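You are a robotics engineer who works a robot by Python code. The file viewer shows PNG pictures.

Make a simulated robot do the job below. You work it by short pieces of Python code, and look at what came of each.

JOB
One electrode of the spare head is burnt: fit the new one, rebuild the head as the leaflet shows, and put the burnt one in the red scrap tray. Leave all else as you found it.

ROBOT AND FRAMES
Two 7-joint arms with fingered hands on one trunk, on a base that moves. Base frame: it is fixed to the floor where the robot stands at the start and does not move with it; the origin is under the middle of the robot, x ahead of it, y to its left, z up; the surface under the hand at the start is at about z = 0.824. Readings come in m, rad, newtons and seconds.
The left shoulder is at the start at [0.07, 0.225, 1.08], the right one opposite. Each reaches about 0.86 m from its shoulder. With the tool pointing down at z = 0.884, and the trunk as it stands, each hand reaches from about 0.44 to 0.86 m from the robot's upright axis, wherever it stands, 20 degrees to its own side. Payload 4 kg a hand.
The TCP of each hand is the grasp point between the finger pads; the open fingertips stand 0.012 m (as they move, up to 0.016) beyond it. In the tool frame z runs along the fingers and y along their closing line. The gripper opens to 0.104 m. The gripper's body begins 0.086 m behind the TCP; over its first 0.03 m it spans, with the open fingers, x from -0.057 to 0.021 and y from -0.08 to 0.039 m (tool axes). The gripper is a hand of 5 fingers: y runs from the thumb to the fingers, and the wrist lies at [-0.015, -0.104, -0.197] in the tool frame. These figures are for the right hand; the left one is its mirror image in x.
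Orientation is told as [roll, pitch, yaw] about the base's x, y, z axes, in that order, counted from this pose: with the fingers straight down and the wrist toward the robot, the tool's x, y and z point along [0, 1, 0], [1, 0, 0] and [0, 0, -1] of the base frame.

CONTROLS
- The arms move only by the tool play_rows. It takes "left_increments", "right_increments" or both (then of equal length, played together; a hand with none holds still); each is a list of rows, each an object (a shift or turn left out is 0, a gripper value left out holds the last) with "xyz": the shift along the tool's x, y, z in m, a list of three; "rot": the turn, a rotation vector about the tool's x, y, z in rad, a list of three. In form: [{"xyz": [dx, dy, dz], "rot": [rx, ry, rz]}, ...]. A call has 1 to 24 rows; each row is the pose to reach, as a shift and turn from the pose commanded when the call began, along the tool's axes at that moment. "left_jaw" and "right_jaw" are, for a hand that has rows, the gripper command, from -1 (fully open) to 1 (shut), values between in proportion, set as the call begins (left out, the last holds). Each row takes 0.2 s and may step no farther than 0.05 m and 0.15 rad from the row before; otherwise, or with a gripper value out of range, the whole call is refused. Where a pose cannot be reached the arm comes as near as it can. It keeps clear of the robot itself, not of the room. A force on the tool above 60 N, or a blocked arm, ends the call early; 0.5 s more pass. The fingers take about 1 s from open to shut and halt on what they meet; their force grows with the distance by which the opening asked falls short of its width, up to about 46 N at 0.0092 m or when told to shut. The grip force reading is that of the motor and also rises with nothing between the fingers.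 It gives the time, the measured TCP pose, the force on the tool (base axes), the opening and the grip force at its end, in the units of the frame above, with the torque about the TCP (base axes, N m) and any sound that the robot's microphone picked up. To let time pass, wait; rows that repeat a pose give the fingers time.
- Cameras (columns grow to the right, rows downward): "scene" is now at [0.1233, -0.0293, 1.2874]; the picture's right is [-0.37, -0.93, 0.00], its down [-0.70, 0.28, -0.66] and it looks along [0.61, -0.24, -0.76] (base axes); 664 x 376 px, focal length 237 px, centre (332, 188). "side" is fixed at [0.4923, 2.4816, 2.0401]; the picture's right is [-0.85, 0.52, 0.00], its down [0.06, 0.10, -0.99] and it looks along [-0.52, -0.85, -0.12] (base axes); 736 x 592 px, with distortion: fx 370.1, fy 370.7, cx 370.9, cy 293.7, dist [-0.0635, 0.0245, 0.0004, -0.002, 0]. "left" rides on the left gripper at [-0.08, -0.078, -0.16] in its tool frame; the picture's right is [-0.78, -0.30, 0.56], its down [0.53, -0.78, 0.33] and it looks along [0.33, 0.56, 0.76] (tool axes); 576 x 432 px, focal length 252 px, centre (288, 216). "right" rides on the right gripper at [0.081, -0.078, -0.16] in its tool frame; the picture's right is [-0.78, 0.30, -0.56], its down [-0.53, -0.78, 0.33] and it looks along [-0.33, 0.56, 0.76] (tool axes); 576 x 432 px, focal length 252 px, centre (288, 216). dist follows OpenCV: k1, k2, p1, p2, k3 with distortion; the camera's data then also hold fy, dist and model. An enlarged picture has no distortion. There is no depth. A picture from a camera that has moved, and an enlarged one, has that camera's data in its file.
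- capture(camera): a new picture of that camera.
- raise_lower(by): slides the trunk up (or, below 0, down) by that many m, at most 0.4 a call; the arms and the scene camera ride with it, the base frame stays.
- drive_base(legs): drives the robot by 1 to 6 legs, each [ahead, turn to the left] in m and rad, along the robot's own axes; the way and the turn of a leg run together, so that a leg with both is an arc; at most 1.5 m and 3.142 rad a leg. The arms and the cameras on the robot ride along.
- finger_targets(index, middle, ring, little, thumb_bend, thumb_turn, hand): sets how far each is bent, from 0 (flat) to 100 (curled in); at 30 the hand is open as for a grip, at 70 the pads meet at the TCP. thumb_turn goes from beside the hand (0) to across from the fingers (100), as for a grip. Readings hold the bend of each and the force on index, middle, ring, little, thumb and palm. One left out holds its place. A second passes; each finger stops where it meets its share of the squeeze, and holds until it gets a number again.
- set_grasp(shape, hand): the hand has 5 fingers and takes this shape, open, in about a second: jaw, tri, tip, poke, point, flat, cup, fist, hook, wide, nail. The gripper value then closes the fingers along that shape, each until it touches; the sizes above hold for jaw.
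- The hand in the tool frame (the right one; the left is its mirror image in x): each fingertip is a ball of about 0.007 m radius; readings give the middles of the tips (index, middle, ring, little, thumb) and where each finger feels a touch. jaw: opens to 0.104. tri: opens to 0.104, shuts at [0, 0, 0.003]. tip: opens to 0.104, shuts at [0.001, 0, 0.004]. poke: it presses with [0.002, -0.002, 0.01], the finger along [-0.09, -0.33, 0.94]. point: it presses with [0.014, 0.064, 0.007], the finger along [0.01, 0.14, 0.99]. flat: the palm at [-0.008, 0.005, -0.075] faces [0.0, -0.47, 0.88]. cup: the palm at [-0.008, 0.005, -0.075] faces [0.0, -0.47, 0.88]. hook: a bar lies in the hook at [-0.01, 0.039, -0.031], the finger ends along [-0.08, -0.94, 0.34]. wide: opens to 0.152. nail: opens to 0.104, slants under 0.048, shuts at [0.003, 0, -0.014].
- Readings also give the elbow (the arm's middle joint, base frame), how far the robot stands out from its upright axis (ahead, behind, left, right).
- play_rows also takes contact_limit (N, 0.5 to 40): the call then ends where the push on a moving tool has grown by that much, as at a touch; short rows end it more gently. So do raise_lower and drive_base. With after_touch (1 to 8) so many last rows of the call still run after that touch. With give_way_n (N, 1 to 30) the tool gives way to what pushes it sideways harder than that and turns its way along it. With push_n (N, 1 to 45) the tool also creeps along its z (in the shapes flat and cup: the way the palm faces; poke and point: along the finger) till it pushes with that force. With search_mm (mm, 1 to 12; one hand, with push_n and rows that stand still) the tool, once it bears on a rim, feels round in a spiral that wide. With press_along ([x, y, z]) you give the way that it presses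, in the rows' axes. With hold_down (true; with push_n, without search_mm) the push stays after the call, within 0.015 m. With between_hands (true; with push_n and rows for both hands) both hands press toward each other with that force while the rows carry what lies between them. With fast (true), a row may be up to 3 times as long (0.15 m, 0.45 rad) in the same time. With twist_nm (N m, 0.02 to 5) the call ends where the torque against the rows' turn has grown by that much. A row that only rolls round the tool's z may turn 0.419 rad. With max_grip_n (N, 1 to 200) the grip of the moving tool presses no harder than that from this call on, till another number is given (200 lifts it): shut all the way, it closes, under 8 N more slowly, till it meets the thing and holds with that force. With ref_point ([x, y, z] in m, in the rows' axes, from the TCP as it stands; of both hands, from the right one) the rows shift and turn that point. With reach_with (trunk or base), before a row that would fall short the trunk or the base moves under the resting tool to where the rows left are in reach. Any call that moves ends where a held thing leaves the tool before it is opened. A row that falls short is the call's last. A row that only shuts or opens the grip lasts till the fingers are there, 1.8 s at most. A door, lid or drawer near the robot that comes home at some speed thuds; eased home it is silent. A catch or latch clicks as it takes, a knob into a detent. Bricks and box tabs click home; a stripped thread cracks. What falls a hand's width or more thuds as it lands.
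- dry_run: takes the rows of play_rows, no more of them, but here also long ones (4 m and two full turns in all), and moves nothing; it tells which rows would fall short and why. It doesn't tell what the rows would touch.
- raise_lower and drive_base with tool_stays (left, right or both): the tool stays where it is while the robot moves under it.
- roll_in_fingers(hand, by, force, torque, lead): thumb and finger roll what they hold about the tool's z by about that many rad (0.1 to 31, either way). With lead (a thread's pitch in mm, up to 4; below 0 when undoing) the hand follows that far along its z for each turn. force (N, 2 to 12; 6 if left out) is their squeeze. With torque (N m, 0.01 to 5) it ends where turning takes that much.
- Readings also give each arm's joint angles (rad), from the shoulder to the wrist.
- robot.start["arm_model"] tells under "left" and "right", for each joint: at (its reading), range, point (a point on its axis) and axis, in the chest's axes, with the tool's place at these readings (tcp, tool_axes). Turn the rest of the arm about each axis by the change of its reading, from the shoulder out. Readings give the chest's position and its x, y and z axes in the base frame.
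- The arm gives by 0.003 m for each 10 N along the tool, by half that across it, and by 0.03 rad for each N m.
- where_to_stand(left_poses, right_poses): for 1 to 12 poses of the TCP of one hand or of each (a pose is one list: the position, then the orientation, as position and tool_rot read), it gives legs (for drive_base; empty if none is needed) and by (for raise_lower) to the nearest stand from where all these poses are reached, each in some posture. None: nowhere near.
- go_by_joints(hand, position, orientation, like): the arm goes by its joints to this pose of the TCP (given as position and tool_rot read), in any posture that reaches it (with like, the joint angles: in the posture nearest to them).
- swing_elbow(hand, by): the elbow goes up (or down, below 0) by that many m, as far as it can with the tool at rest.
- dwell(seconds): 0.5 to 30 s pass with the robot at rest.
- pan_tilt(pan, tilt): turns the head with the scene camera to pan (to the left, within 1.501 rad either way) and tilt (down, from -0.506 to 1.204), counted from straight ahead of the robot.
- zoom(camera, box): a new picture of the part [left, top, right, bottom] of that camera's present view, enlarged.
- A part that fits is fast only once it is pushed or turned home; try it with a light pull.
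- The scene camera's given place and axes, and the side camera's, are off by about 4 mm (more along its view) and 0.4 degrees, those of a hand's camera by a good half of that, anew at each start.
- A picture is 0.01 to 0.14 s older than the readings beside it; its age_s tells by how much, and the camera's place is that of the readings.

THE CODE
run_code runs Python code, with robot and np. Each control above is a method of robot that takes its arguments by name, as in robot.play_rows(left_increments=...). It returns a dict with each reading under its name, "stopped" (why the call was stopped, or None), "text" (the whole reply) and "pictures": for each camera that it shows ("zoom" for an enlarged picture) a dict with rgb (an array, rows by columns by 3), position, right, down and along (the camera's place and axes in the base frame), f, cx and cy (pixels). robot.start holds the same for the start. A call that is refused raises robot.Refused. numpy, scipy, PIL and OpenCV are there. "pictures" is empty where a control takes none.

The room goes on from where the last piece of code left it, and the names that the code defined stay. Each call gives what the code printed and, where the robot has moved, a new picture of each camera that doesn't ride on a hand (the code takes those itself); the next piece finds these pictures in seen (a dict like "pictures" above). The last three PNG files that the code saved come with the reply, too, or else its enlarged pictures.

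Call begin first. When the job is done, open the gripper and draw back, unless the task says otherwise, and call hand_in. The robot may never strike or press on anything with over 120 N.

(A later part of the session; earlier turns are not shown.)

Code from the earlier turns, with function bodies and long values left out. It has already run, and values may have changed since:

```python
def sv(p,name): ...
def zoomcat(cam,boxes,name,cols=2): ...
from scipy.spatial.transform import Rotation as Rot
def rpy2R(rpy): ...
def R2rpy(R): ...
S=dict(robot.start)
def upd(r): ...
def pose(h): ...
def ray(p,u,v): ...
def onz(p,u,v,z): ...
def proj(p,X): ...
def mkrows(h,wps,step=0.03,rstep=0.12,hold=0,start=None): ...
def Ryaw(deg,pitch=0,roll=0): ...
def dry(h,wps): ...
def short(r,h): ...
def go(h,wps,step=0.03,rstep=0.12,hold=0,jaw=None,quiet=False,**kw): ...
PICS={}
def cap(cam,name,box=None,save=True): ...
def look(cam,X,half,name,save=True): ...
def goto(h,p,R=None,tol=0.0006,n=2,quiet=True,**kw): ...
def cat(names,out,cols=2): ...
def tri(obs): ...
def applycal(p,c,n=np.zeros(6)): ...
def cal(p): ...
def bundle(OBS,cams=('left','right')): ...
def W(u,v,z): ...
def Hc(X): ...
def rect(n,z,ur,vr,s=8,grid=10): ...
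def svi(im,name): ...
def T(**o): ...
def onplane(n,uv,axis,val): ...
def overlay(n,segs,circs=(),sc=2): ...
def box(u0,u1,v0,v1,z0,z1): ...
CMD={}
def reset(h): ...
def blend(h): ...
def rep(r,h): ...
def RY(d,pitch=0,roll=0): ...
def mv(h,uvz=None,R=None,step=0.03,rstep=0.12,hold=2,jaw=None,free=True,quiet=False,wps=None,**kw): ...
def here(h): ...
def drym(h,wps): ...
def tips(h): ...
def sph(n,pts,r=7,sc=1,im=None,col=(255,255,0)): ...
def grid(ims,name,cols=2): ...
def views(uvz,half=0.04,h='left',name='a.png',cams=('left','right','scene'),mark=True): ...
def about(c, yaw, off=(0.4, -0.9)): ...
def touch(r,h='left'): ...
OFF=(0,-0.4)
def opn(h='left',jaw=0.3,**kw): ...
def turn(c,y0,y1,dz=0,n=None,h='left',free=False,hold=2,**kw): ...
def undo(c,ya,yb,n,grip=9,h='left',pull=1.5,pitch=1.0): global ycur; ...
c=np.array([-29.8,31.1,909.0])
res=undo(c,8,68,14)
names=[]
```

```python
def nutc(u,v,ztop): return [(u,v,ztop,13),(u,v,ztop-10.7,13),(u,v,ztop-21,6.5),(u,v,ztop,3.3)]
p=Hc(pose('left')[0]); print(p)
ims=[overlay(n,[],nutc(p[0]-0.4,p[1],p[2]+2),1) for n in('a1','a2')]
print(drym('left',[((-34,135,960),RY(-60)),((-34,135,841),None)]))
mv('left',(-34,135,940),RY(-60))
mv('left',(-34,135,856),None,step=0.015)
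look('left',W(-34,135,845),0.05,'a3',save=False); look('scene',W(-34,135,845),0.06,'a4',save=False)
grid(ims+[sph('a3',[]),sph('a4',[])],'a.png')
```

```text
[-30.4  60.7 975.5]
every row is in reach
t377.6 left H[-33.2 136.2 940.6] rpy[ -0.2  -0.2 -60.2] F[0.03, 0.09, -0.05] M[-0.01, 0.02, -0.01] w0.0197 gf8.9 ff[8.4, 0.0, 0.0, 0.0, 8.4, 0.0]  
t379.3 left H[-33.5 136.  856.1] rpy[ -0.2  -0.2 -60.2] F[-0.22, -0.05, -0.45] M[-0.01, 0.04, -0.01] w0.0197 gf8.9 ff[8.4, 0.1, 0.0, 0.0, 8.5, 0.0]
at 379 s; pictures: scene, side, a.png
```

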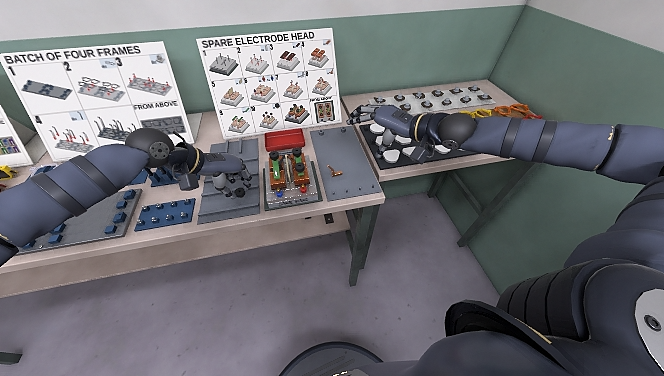

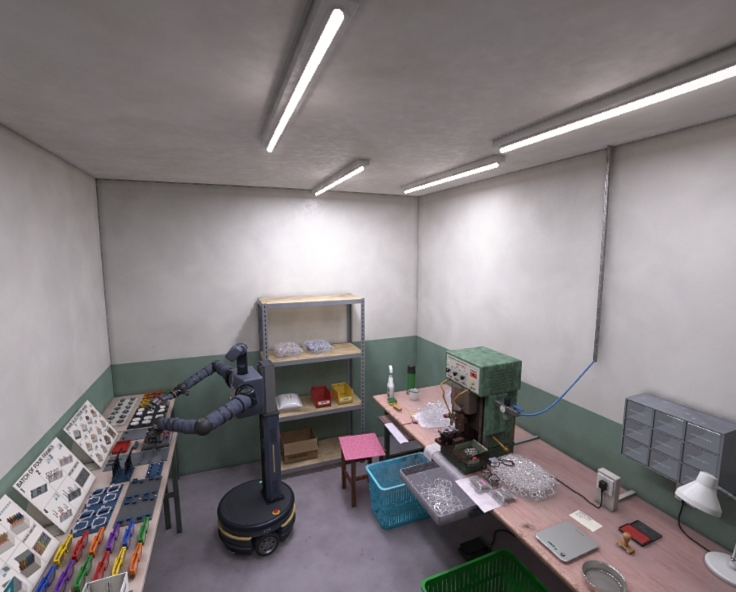

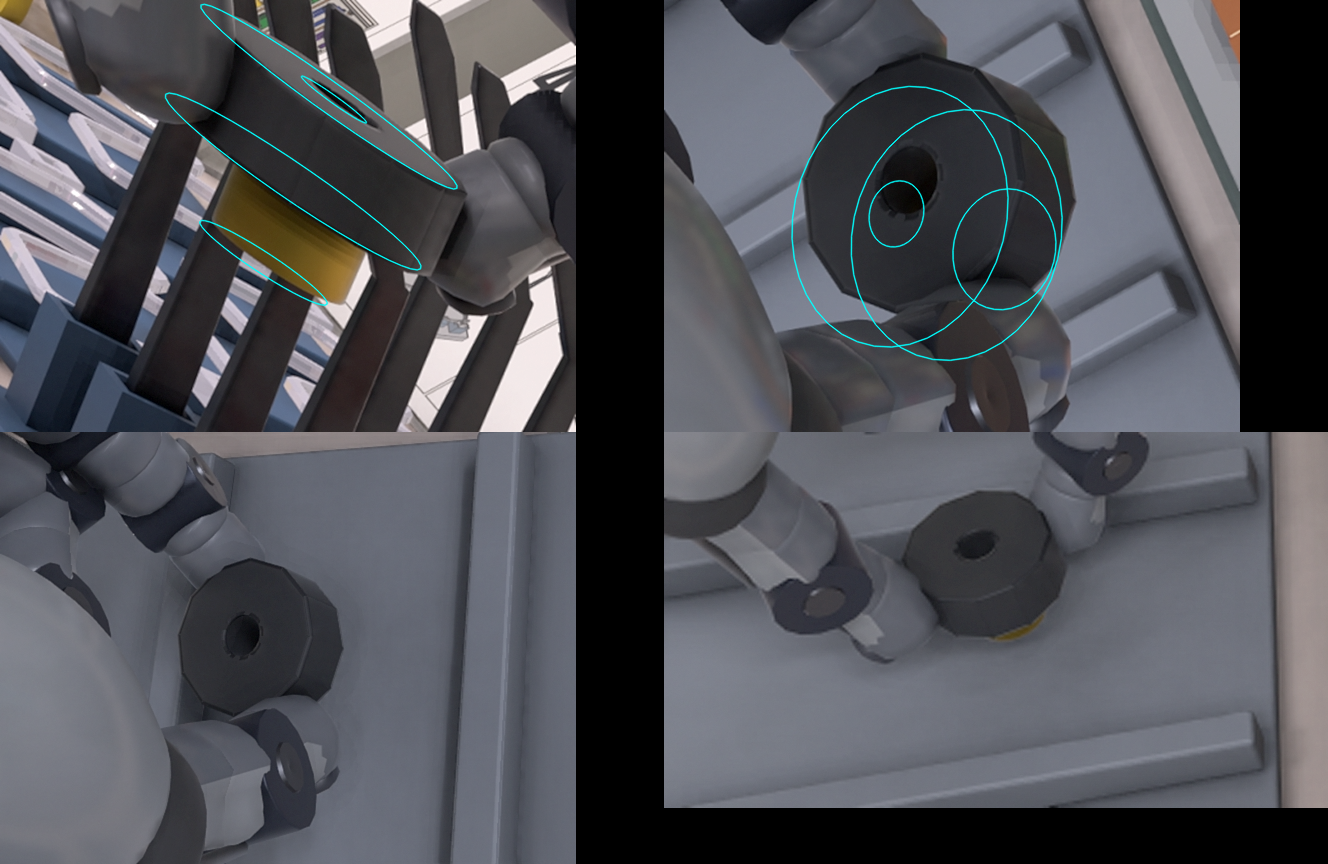

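```python
for n in('a2','a3'):
    p=PICS[n];t,R=p['pose']; print(n,(R.T@(p['position']-t)).round(4),(R.T@p['along']).round(4),(R.T@p['right']).round(4))
r=mv('left',(-34,135,836),None,step=0.002,contact_limit=1.5,free=False)
r=mv('left',None,None,hold=4,free=False)
look('left',W(-34,135,838),0.04,'a3',save=False); look('scene',W(-34,135,838),0.05,'a4',save=False)
grid([sph('a3',[]),sph('a4',[])],'a.png')
```

```text
a2 [-0.0823 -0.0767 -0.1595] [0.3325 0.5557 0.7619] [-0.7777 -0.2956  0.5549]
a3 [-0.0806 -0.0774 -0.1598] [0.3344 0.5539 0.7625] [-0.7769 -0.296   0.5557]
t381.8 left H[-32.7 135.7 840.6] rpy[ -0.2  -0.2 -60.2] F[-0.1, 0.7, 0.7] M[0.01, -0.01, 0.0] w0.0202 gf9.4 ff[8.3, 0.0, 0.0, 0.1, 8.6, 0.1] stopped in row 10 (left hand): the force on the tool changed by as much as was asked; the commanded pose now lies on the row's line, as far along as the tool got ["stopped in row 10 (left hand): the force on the tool changed by as much as was asked; the commanded pose now lies on the row's line, as far along as the tool got"]
t382.9 left H[-34.3 136.  842. ] rpy[ -0.2  -0.2 -60.2] F[-0.11, -0.15, 0.56] M[0.01, -0.03, -0.03] w0.0205 gf8.9 ff[8.5, 0.0, 0.0, 0.0, 8.6, 0.1]
at 383 s; pictures: scene, side, a.png
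```

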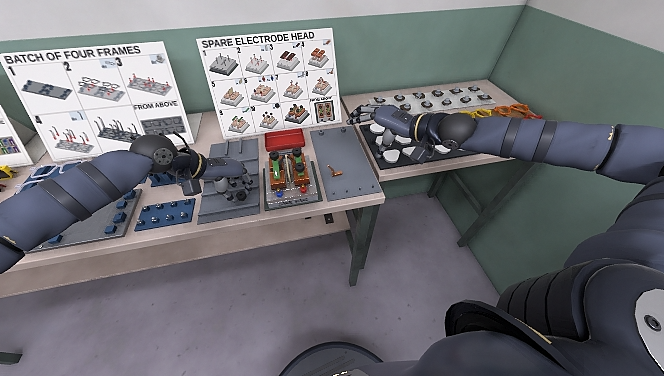

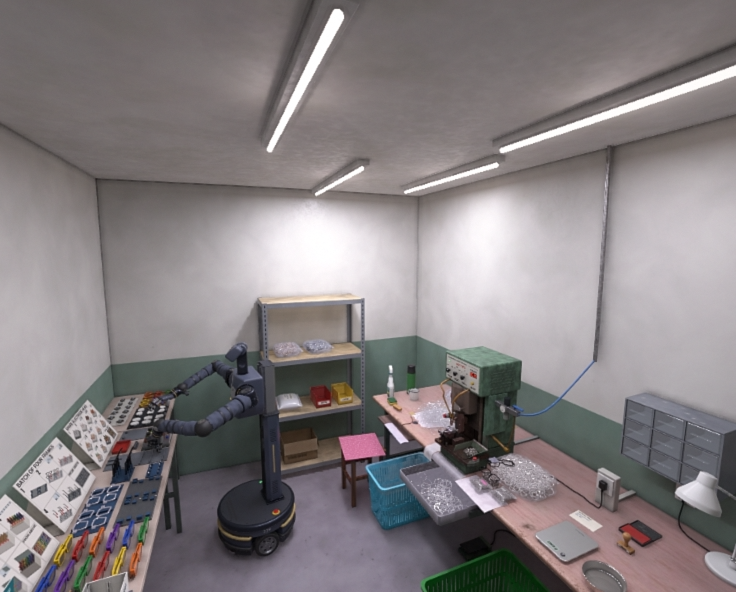

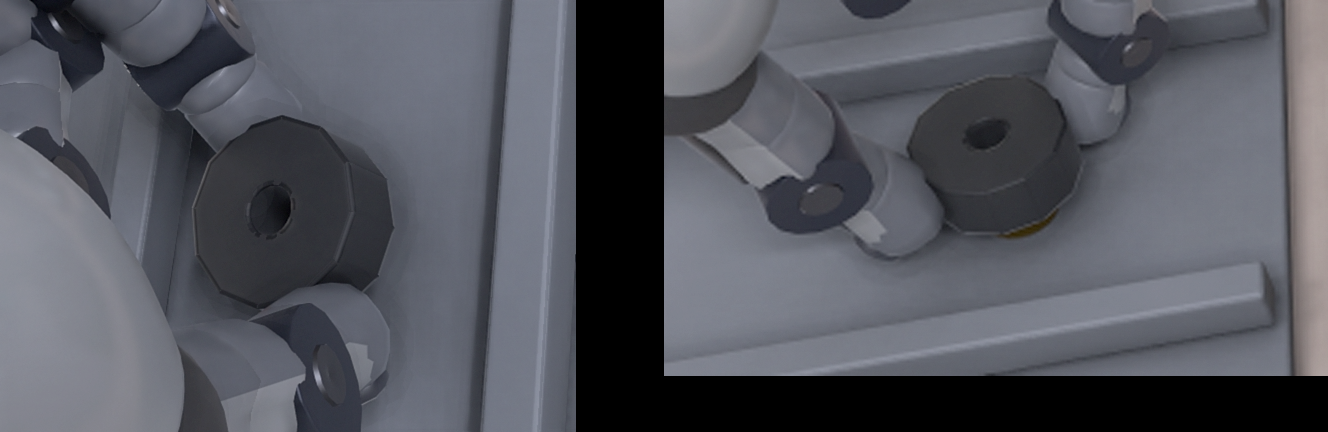

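```python
mv('left',None,None,jaw=0.42,hold=3,free=False)
mv('left',None,None,jaw=0.25,hold=3,free=False)
h0=here('left'); print(h0)
mv('left',(h0[0],h0[1],875),None,step=0.008)
look('left',W(-34,135,838),0.04,'nutA',save=False)
print(onplane('nutA',(288,216),2,844))
mv('left',(-34,135,960),None,quiet=True)
print(drym('left',[((30,31,960),RY(-75)),((30,31,908),None),((30,31,908),RY(-100)),((30,31,908),RY(-10))]))
mv('left',about((30.1,31.3,960),-90,OFF),RY(-90),quiet=True)
mv('left',about((30.1,31.3,930),-90,OFF),RY(-90),step=0.01)
views((30,31,915))
cat(['nutA'],'b.png',1)
```

```text
t384.9 left H[-34.3 135.9 841.9] rpy[ -0.2  -0.2 -60.2] F[-0.16, 0.16, 0.23] M[-0.02, 0.01, 0.01] w0.031 gf0.1 ff[0.0, 0.0, 0.0, 0.0, 0.0, 0.1]  
t386.1 left H[-34.3 135.9 841.9] rpy[ -0.2  -0.2 -60.2] F[0.03, -0.13, -0.03] M[0.01, -0.01, 0.0] w0.039 gf0.1 ff[0.0, 0.0, 0.1, 0.0, 0.0, 0.0]  
[-32.7 135.7 840.6]
t387.5 left H[-34.3 134.9 875.6] rpy[ -0.2  -0.2 -60.2] F[-0.29, 0.11, 0.33] M[-0.01, 0.02, -0.01] w0.039 gf0.0 ff[0.0, 0.0, 0.1, 0.0, 0.0, 0.1]  
[-37.5 135.5 844. ]
every row is in reach
t391.9 left H[ 30.6  30.2 928.6] rpy[  0.2  -0.1 -89.6] F[-0.02, 0.13, -0.05] M[-0.03, 0.01, -0.02] w0.039 gf0.1 ff[0.0, 0.0, 0.0, 0.0, 0.1, 0.1]
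at 392 s; pictures: scene, side, a.png, b.png
```

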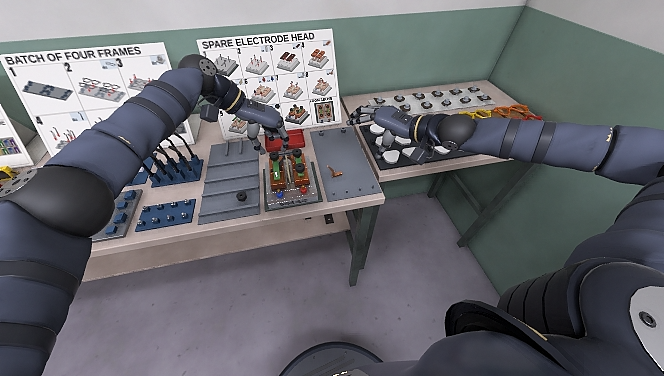

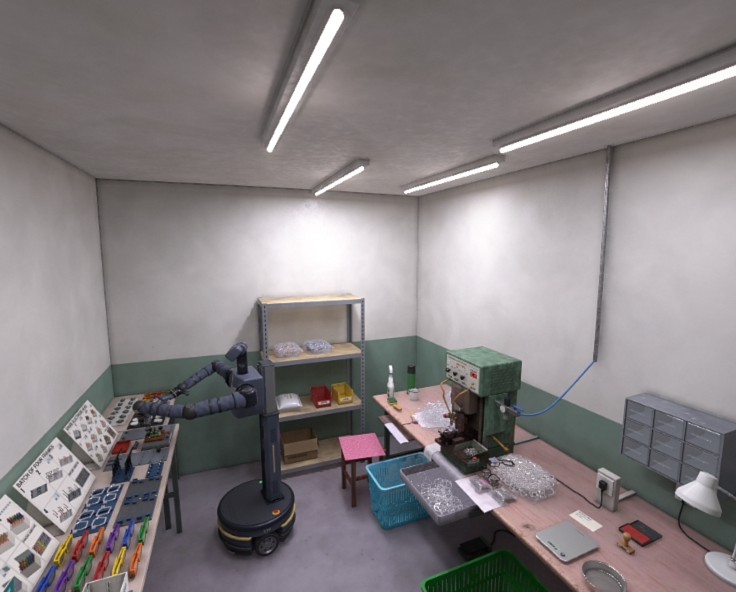

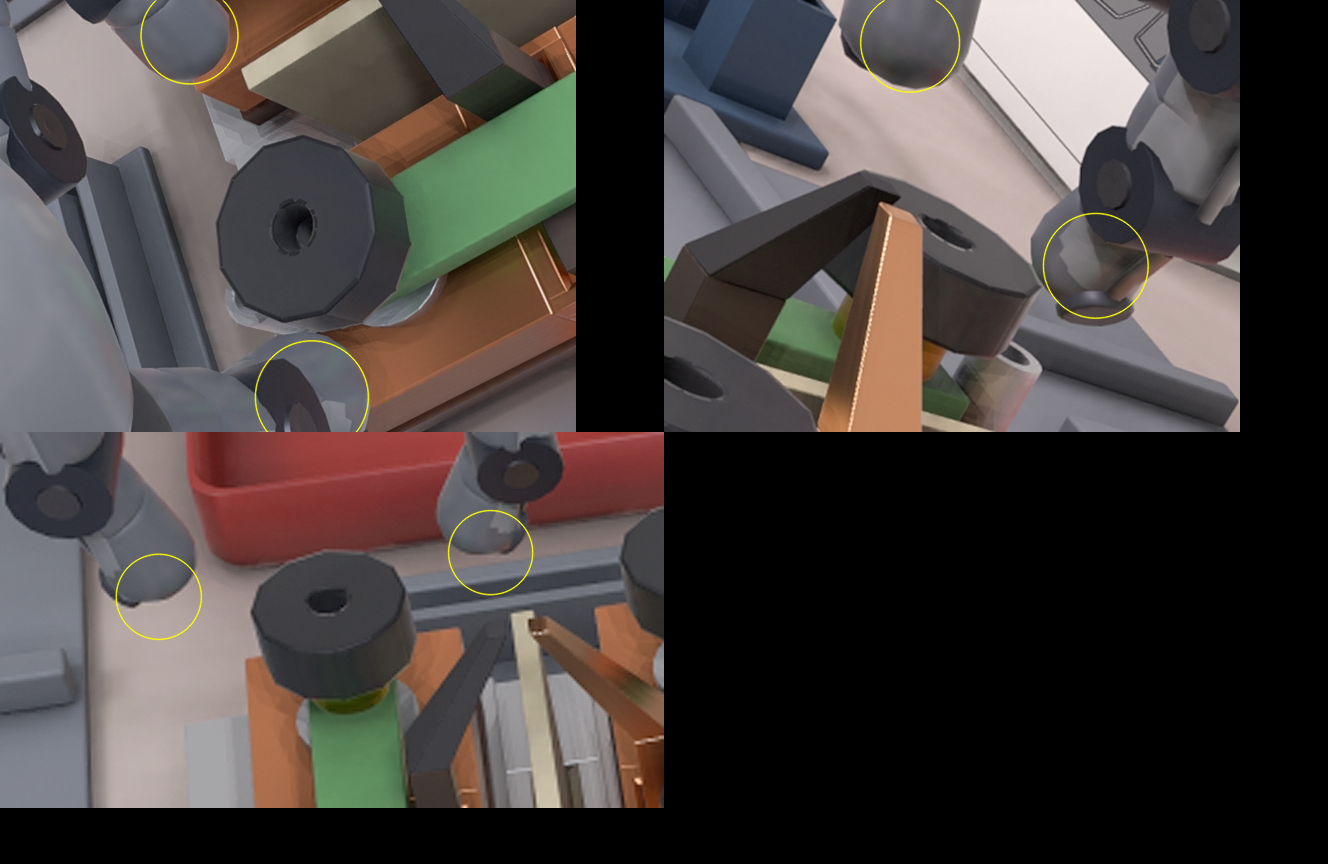

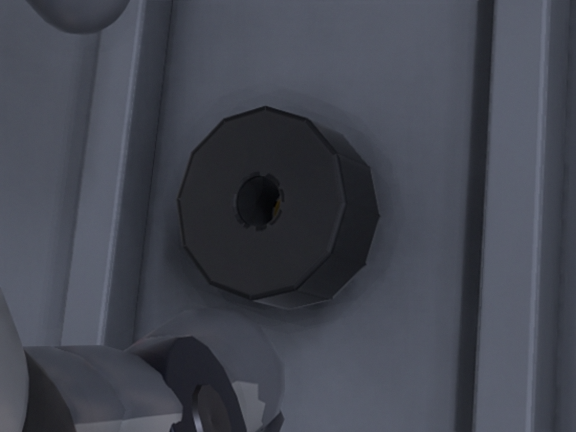

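```python
print('nutA',onplane('nutA',(259,202),2,844))
print('sep far end top',T(raz=(352,130),rdz=(290,114),laz=(232,131),ldz=(300,117),rcz=(392,195)))
print('barrel top', onplane('vright',(342,356),1,31))
print('FL top',onplane('vleft',(295,228),2,910.4))
c=np.array([30.1,31.2,909.0])
r=mv('left',about(c,-90,OFF),RY(-90),step=0.004,contact_limit=3)
if not r['stopped']:
    r=mv('left',None,None,jaw=1,max_grip_n=30,hold=4,free=False); print(touch(r))
    for y0,y1 in((-90,-75),(-75,-60),(-60,-45),(-45,-30)):
        r=turn(c,y0,y1); rep(r,'left'); ycur=y1
        if r['stopped'] or S['left_gripper_width']<0.012: break
views((30,31,905),mark=False)
```

```text
nutA [-32.8 133.8 844. ]
sep far end top (array([ 3.43e+01, -2.00e-01,  8.98e+02]), array([0.68, 0.28, 0.41, 0.67, 0.87]))
barrel top [ 46.4  31.  895.6]
FL top [ 31.4  30.9 910.4]
t393.6 left H[ 29.3  29.6 910. ] rpy[ -0.3  -0.2 -90. ] F[-0.48, 0.52, 2.14] M[-0.05, 0.06, -0.02] w0.039 gf0.0 ff[2.7, 0.1, 0.0, 0.0, 0.1, 0.0]  
t395.8 left H[ 28.1  29.3 908.2] rpy[ -0.4  -0.1 -90. ] F[-2.19, 0.71, 1.09] M[0.0, -0.01, 0.02] w0.018 gf30.4 ff[24.0, 0.1, 0.0, 0.0, 25.2, 0.0]  
['left_touch: [[0.0001, 0.0122, 0.0025], -, -, -, [-0.0005, -0.0134, 0.0024]]']
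t396.9 left H[ 26.8  29.6 907.9] rpy[ -0.2   0.1 -75.2] F[-6.96, 0.54, 0.35] M[-0.03, 0.0, -0.09] w0.0179 gf30.1 ff[26.9, 0.1, 0.0, 0.1, 25.1, 0.0]  
t397.8 left H[ 24.9  28.  907.8] rpy[ -0.3   0.1 -60.7] F[-8.7, -0.76, 0.07] M[0.0, 0.05, -0.21] w0.0179 gf29.9 ff[31.7, 0.0, 0.1, 0.0, 28.2, 0.0]  
t399.0 left H[ 25.1  18.6 906.7] rpy[ -0.3   0.1 -46.3] F[-6.27, -11.71, -4.55] M[-0.01, -0.04, 0.03] w0.0094 gf29.9 ff[0.0, 0.0, 0.0, 0.0, 0.0, 0.0] stopped in row 4 (left hand): the held thing left the tool; the commanded pose is now the measured one ['stopped in row 4 (left hand): the held thing left the tool; the commanded pose is now the measured one']
t399.0 left H[ 25.1  18.6 906.7] rpy[ -0.3   0.1 -46.3] F[-6.27, -11.71, -4.55] M[-0.01, -0.04, 0.03] w0.0094 gf29.9 ff[0.0, 0.0, 0.0, 0.0, 0.0, 0.0] stopped in row 4 (left hand): the held thing left the tool; the commanded pose is now the measured one ['stopped in row 4 (left hand): the held thing left the tool; the commanded pose is now the measured one']
at 399 s; pictures: scene, side, a.png
```

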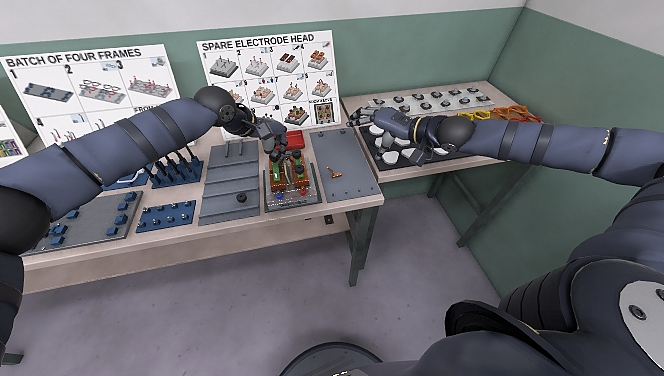

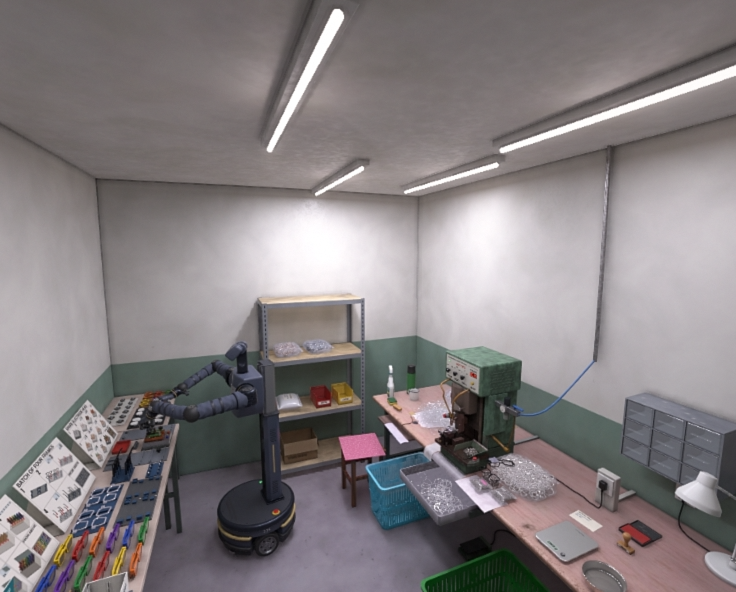

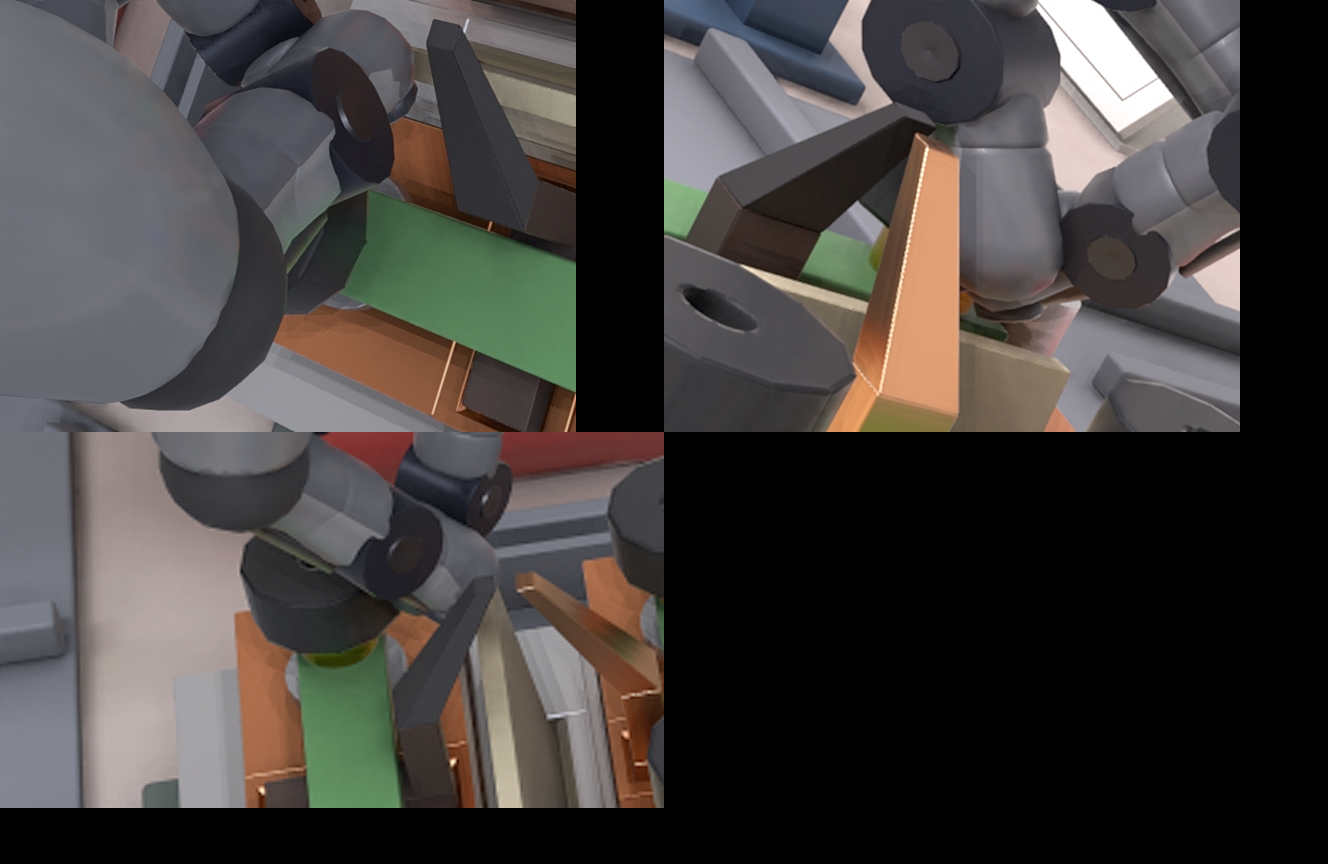

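```python
r=upd(robot.dwell(seconds=0.6)); rep(r,'left'); print(touch(r),tips('left')[[0,4]])
reset('left'); h0=here('left')
r=mv('left',h0+[0,0,4],None,step=0.002,free=False,max_grip_n=5); print(touch(r),tips('left')[[0,4]])
views((25,20,905),mark=False)
```

```text
t400.2 left H[ 25.6  18.3 907.5] rpy[ -0.3   0.1 -46.4] F[-2.85, -4.4, 1.08] M[-0.08, 0.0, 0.02] w0.0 gf29.8 ff[0.1, 0.1, 0.1, 0.0, 0.0, 0.1]  
[] [[ 28.1  14.2 903.4]
 [ 20.1  11.1 906.1]]
t401.7 left H[ 25.7  19.1 908.2] rpy[ -0.4   0.2 -46.4] F[-2.85, -5.0, -0.34] M[-0.02, 0.01, 0.01] w0.0 gf5.2 ff[0.0, 0.1, 0.0, 0.0, 0.0, 0.0]  
[] [[ 29.8  12.8 903.6]
 [ 19.4  14.6 906. ]]
at 402 s; pictures: scene, side, a.png
```

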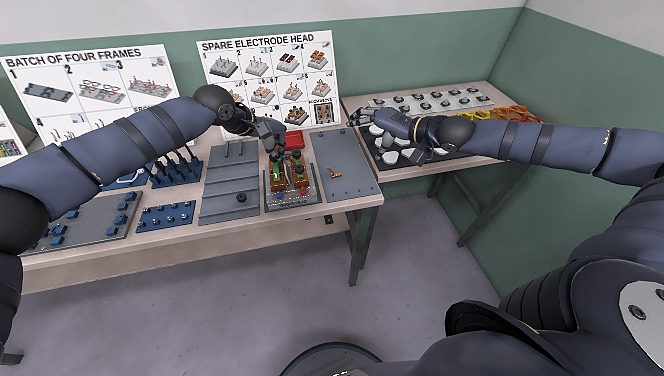

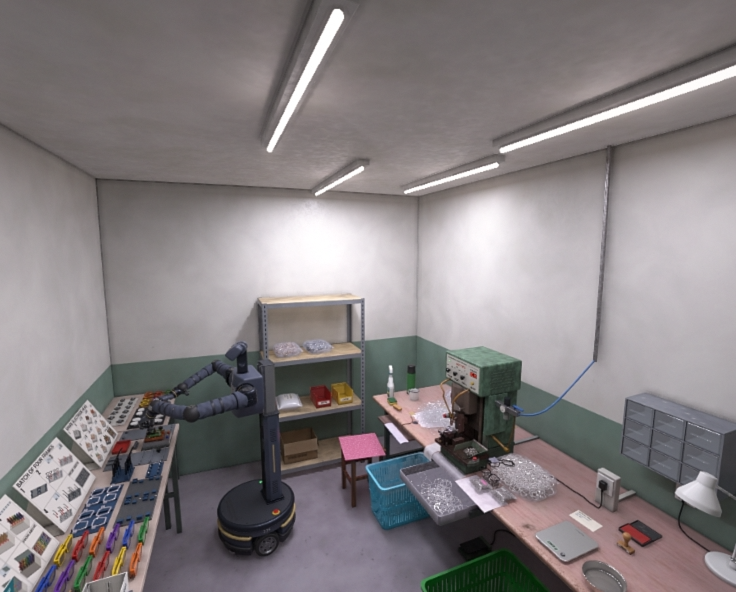

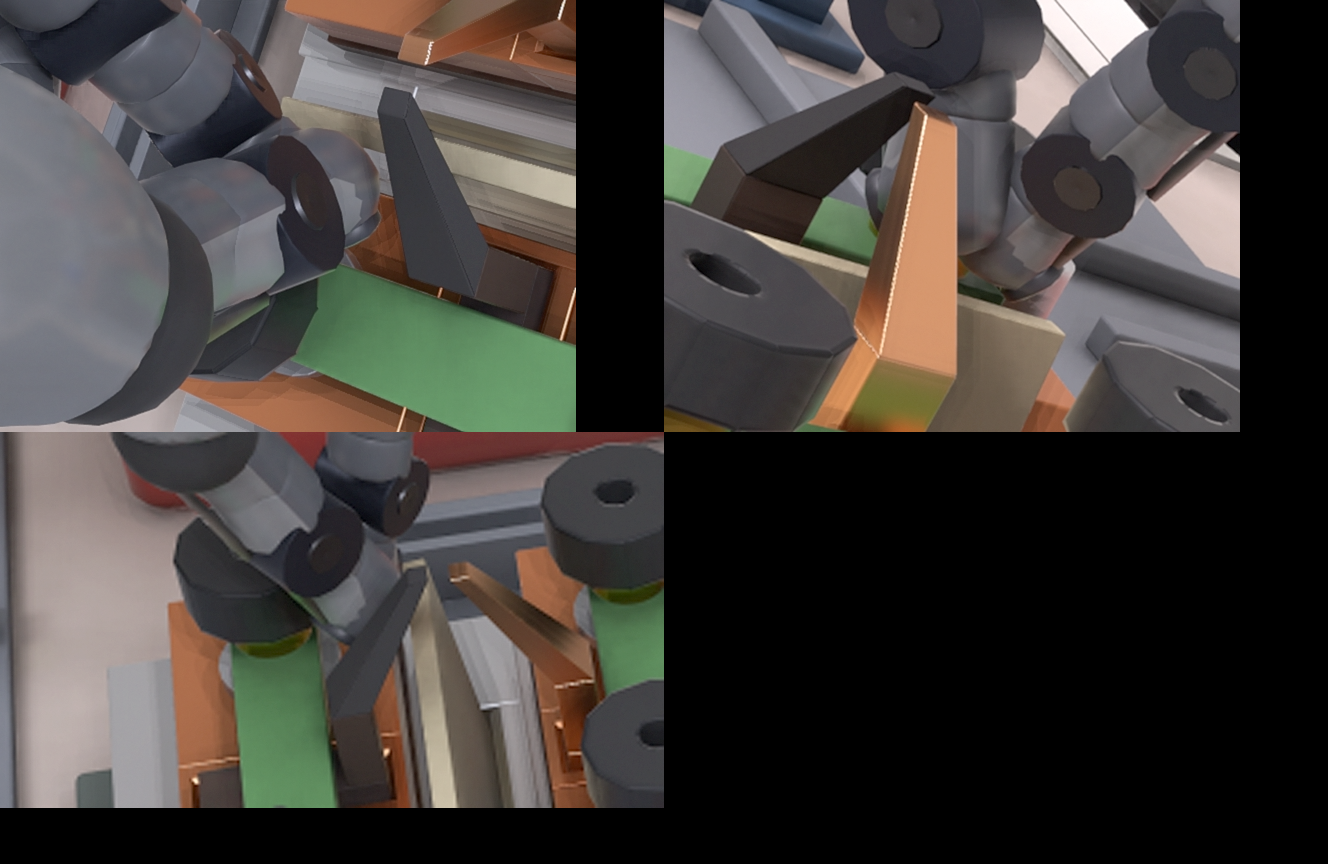

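```python
reset('left'); h0=here('left')
r=mv('left',h0+[-0.5,-2,4],None,step=0.002,free=False)
r=mv('left',h0+[-0.5,-2,14],None,step=0.003,free=False)
r=mv('left',h0+[-0.5,-2,50],None,step=0.01,free=False); reset('left')
mv('left',(30,70,975),RY(-30),jaw=0.3)
look('left',W(0,0,890),0.09,'c1',save=False); look('right',W(0,0,890),0.09,'c2',save=False)
circs=[(u,v,z,rr) for u in(-30,30) for v in(-31,31) for z,rr in((910.4,13),)]
segs=box(-39.5,39.5,23.5,38.5,884,889.5)[:2]+box(-34.3,34.3,-1.5,1.5,898,898)[:1]
grid([overlay('c1',segs,circs,1),overlay('c2',segs,circs,1)],'a.png')
```

```text
t402.8 left H[ 26.6  19.  913.4] rpy[ -0.4   0.3 -46.4] F[-2.57, -2.58, -1.99] M[-0.02, 0.03, 0.01] w0.0 gf5.6 ff[0.0, 0.0, 0.0, 0.0, 0.0, 0.0]  
t404.5 left H[ 28.1  19.8 925.8] rpy[ -0.2   0.2 -46.3] F[-0.05, 0.05, -0.09] M[0.0, 0.0, 0.0] w0.0 gf4.9 ff[0.1, 0.0, 0.1, 0.1, 0.1, 0.0]  
t406.2 left H[ 26.5  19.6 961.2] rpy[ -0.2   0.2 -46.3] F[-0.1, -0.22, -0.23] M[-0.02, -0.01, 0.01] w0.0 gf5.5 ff[0.0, 0.0, 0.1, 0.0, 0.1, 0.0]  
t407.4 left H[ 30.5  70.7 975.8] rpy[ -0.2  -0.1 -29.8] F[0.11, 0.64, 0.08] M[0.0, -0.02, -0.02] w0.0373 gf0.1 ff[0.0, 0.0, 0.0, 0.0, 0.0, 0.0]
at 407 s; pictures: scene, side, a.png
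```

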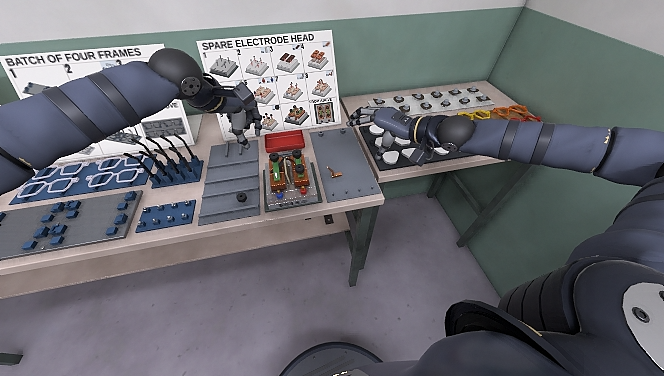

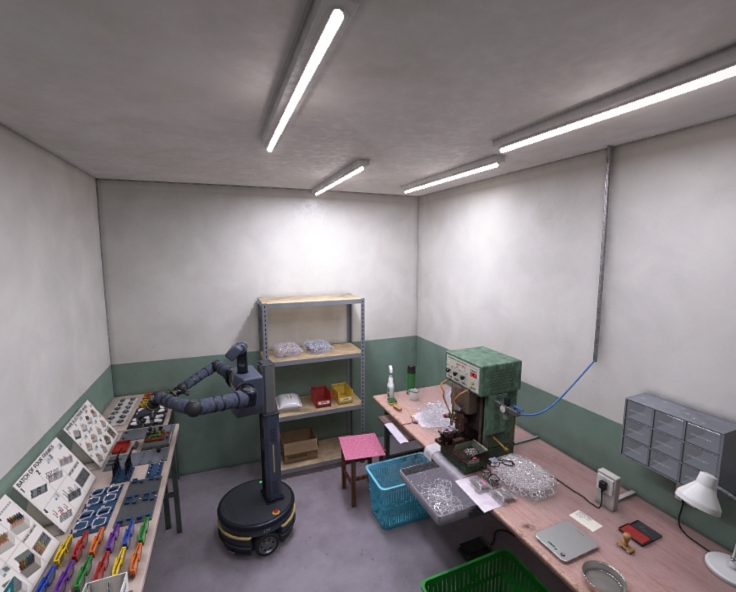

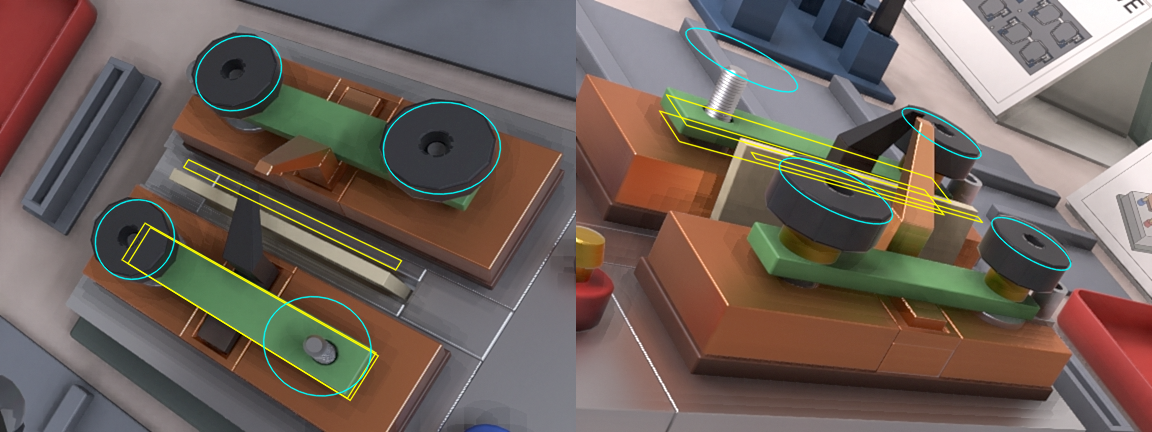

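```python
look('scene',W(-5,0,885),0.06,'d1',save=False); look('left',W(-25,0,880),0.035,'d2',save=False)
mv('left',(-10,80,990),RY(10))
look('left',W(-5,0,880),0.07,'d3',save=False); look('left',W(-25,0,875),0.03,'d4',save=False)
grid([sph(n,[]) for n in('d1','d2','d3','d4')],'a.png')
svi(np.hstack([rect(n,898,(-45,45),(-20,20),s=8,grid=5) for n in('raz','laz','c1','d3')]),'b.png')
```

```text
t409.1 left H[-10.7  82.  988.4] rpy[ 0.1 -0.1 10.3] F[-0.03, 0.43, -0.32] M[0.01, -0.01, 0.01] w0.0372 gf0.1 ff[0.0, 0.0, 0.0, 0.0, 0.0, 0.1]
at 409 s; pictures: scene, side, a.png, b.png
```

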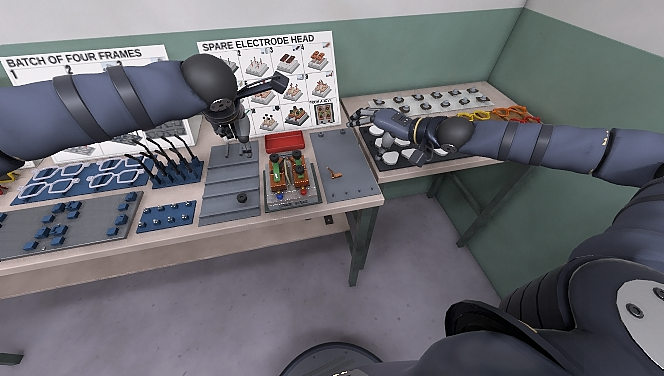

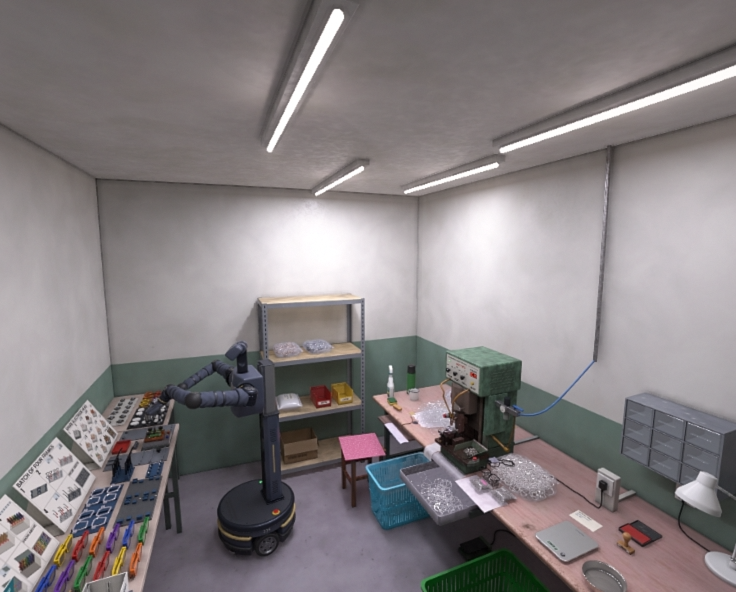

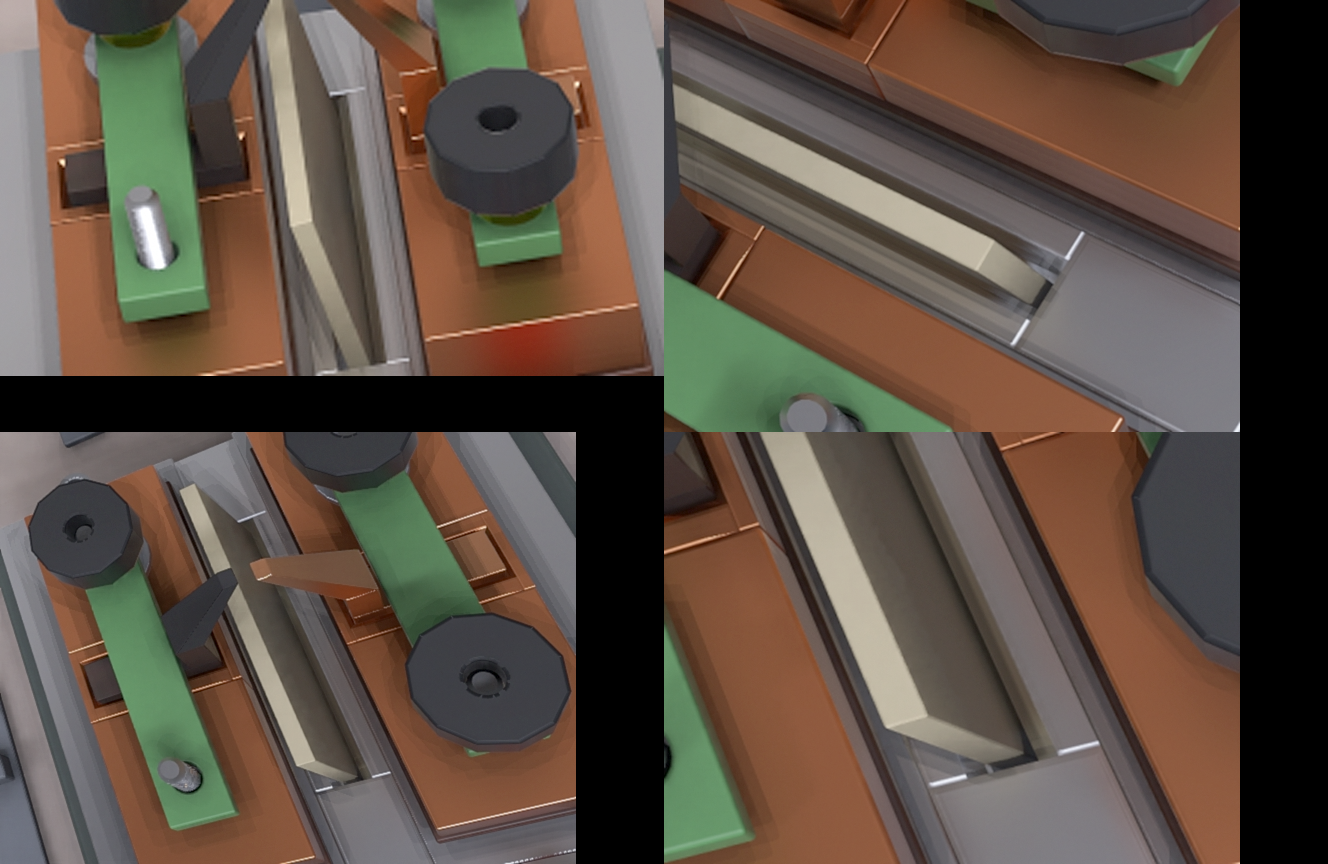

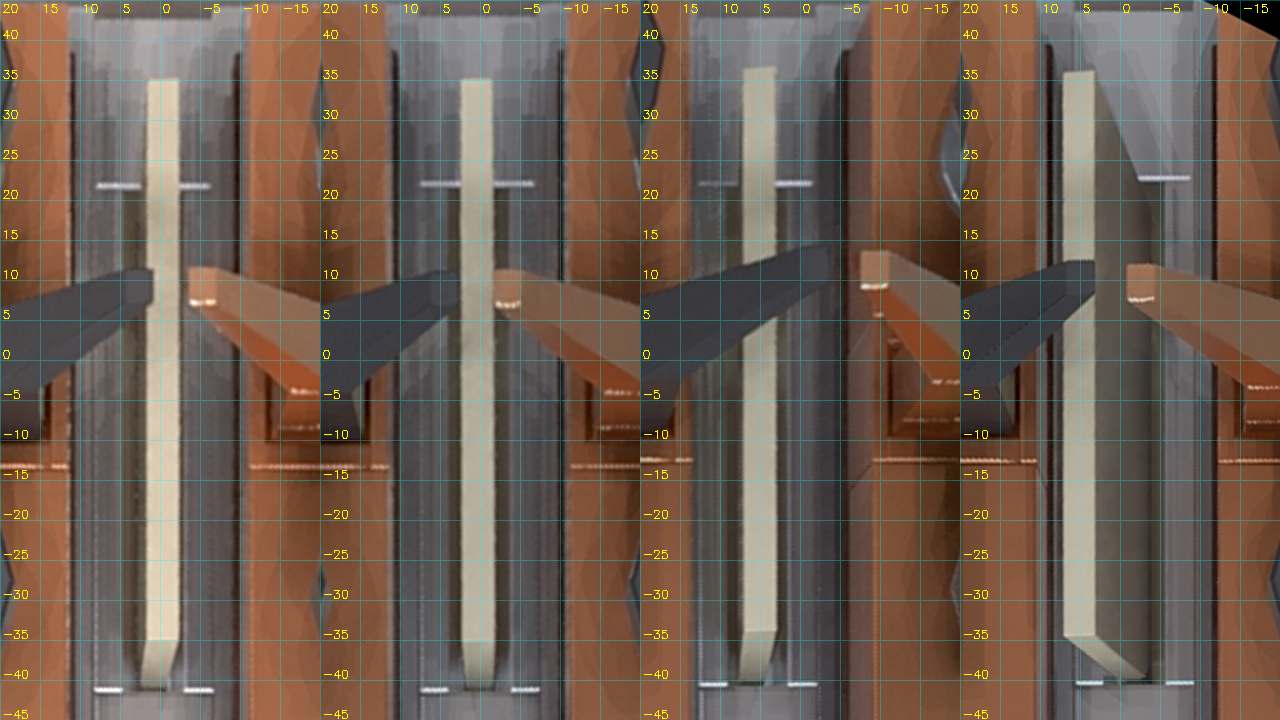

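```python
r=upd(robot.set_grasp(shape='tri',hand='left')); print(r['left_fingertips'],r['left_bend'])
r=mv('left',(30,31,960),RY(-65),jaw=0.3); print(r['left_fingertips'],r['left_bend'])
r=mv('left',(30,31,935),RY(-65),step=0.01)
look('left',W(30,31,925),0.05,'d1',save=False); look('scene',W(30,31,935),0.07,'d2',save=False); look('right',W(30,31,935),0.06,'d3',save=False)
grid([sph(n,tips('left')[[0,1,4]]) for n in('d1','d2','d3')],'a.png')
```

```text
[[-0.0076, 0.0583, 0.0027], [0.0092, 0.0565, 0.0034], [0.0251, -0.0073, -0.0552], [0.0361, -0.0089, -0.0606], [0.0006, -0.0595, 0.0015]] [30.0, 33.0, 95.0, 96.0, 30.0, 97.0]
t412.8 left H[ 29.   31.2 959. ] rpy[ -0.5  -0.1 -65.1] F[0.2, -0.43, -0.15] M[-0.02, 0.0, 0.02] w0.0353 gf0.0 ff[0.1, 0.0, 0.1, 0.0, 0.1, 0.0]  
[[-0.0092, 0.0246, 0.0041], [0.0091, 0.0253, 0.0047], [0.0251, -0.0073, -0.0552], [0.0364, -0.0091, -0.0619], [-0.0002, -0.0255, 0.0035]] [56.0, 56.0, 95.0, 97.0, 57.0, 100.0]
t413.9 left H[ 29.5  31.8 934.4] rpy[  0.    0.2 -65.1] F[-0.13, 0.0, -0.15] M[-0.01, -0.02, 0.01] w0.0353 gf0.1 ff[0.0, 0.1, 0.0, 0.0, 0.1, 0.0]
at 414 s; pictures: scene, side, a.png
```

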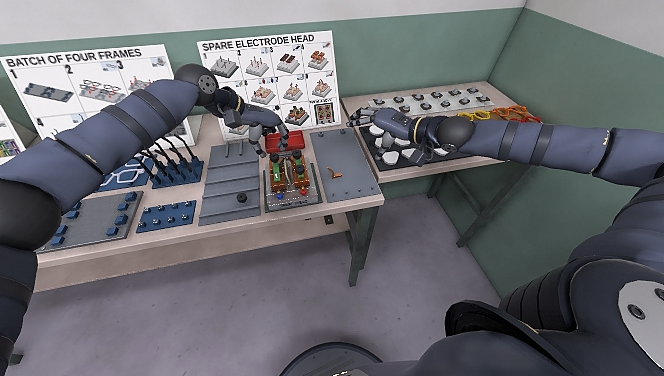

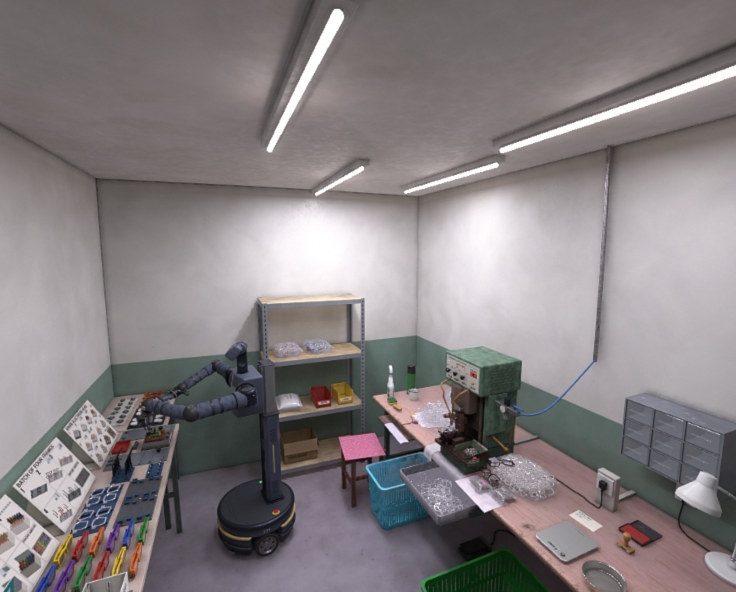

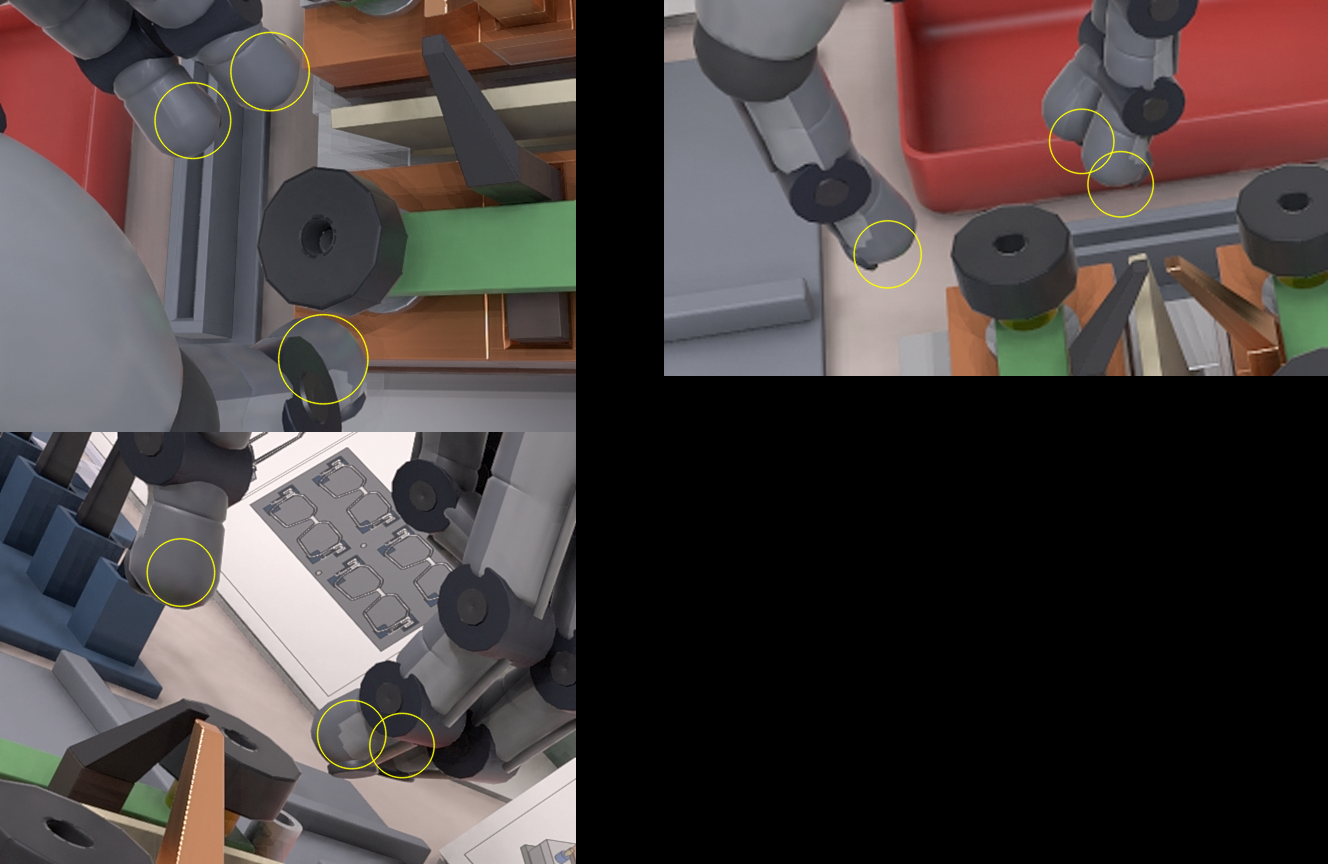

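```python
CT={}
for h in('left','right'):
    ps=[p for p in PICS.values() if p['cam']==h]
    pos=np.mean([p['pose'][1].T@(p['position']-p['pose'][0]) for p in ps],0)
    Rm=Rot.from_matrix([p['pose'][1].T@np.array([p['right'],p['down'],p['along']]).T for p in ps]).mean().as_matrix()
    CT[h]=(pos,Rm); print(h,len(ps),pos.round(4),Rm[:,2].round(4))
_cap=cap
def cap(cam,name,box=None,save=True):
    p=_cap(cam,name,box,save)
    if cam in CT and USECMD[cam]:
        t,R=CMD[cam]; p['raw']=(p['position'],p['right'],p['down'],p['along']); p['pose']=(t.copy(),R.copy())
        p['position']=t+R@CT[cam][0]; p['right'],p['down'],p['along']=(R@CT[cam][1]).T
    return p
USECMD=dict(left=True,right=False)
def fitnut(n,guess,z,rad=12.75):
    # centre of the knob's top hole and outline by edge fit on a rectified picture
    s=10; im=rect(n,z,(guess[0]-17,guess[0]+17),(guess[1]-17,guess[1]+17),s=s,grid=1000)
    return im
look('left',W(30,31,908),0.03,'e1',save=False)
svi(np.hstack([rect('e1',910.4,(10,50),(11,51),s=14,grid=5)]),'a.png'); print(here('left'))
```

```text
left 22 [-0.0806 -0.078  -0.1601] [0.3344 0.5557 0.7612]
right 41 [ 0.0816 -0.0781 -0.1592] [-0.3344  0.5559  0.761 ]
[ 29.9  31.2 934.9]
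at 414 s; pictures: a.png
```

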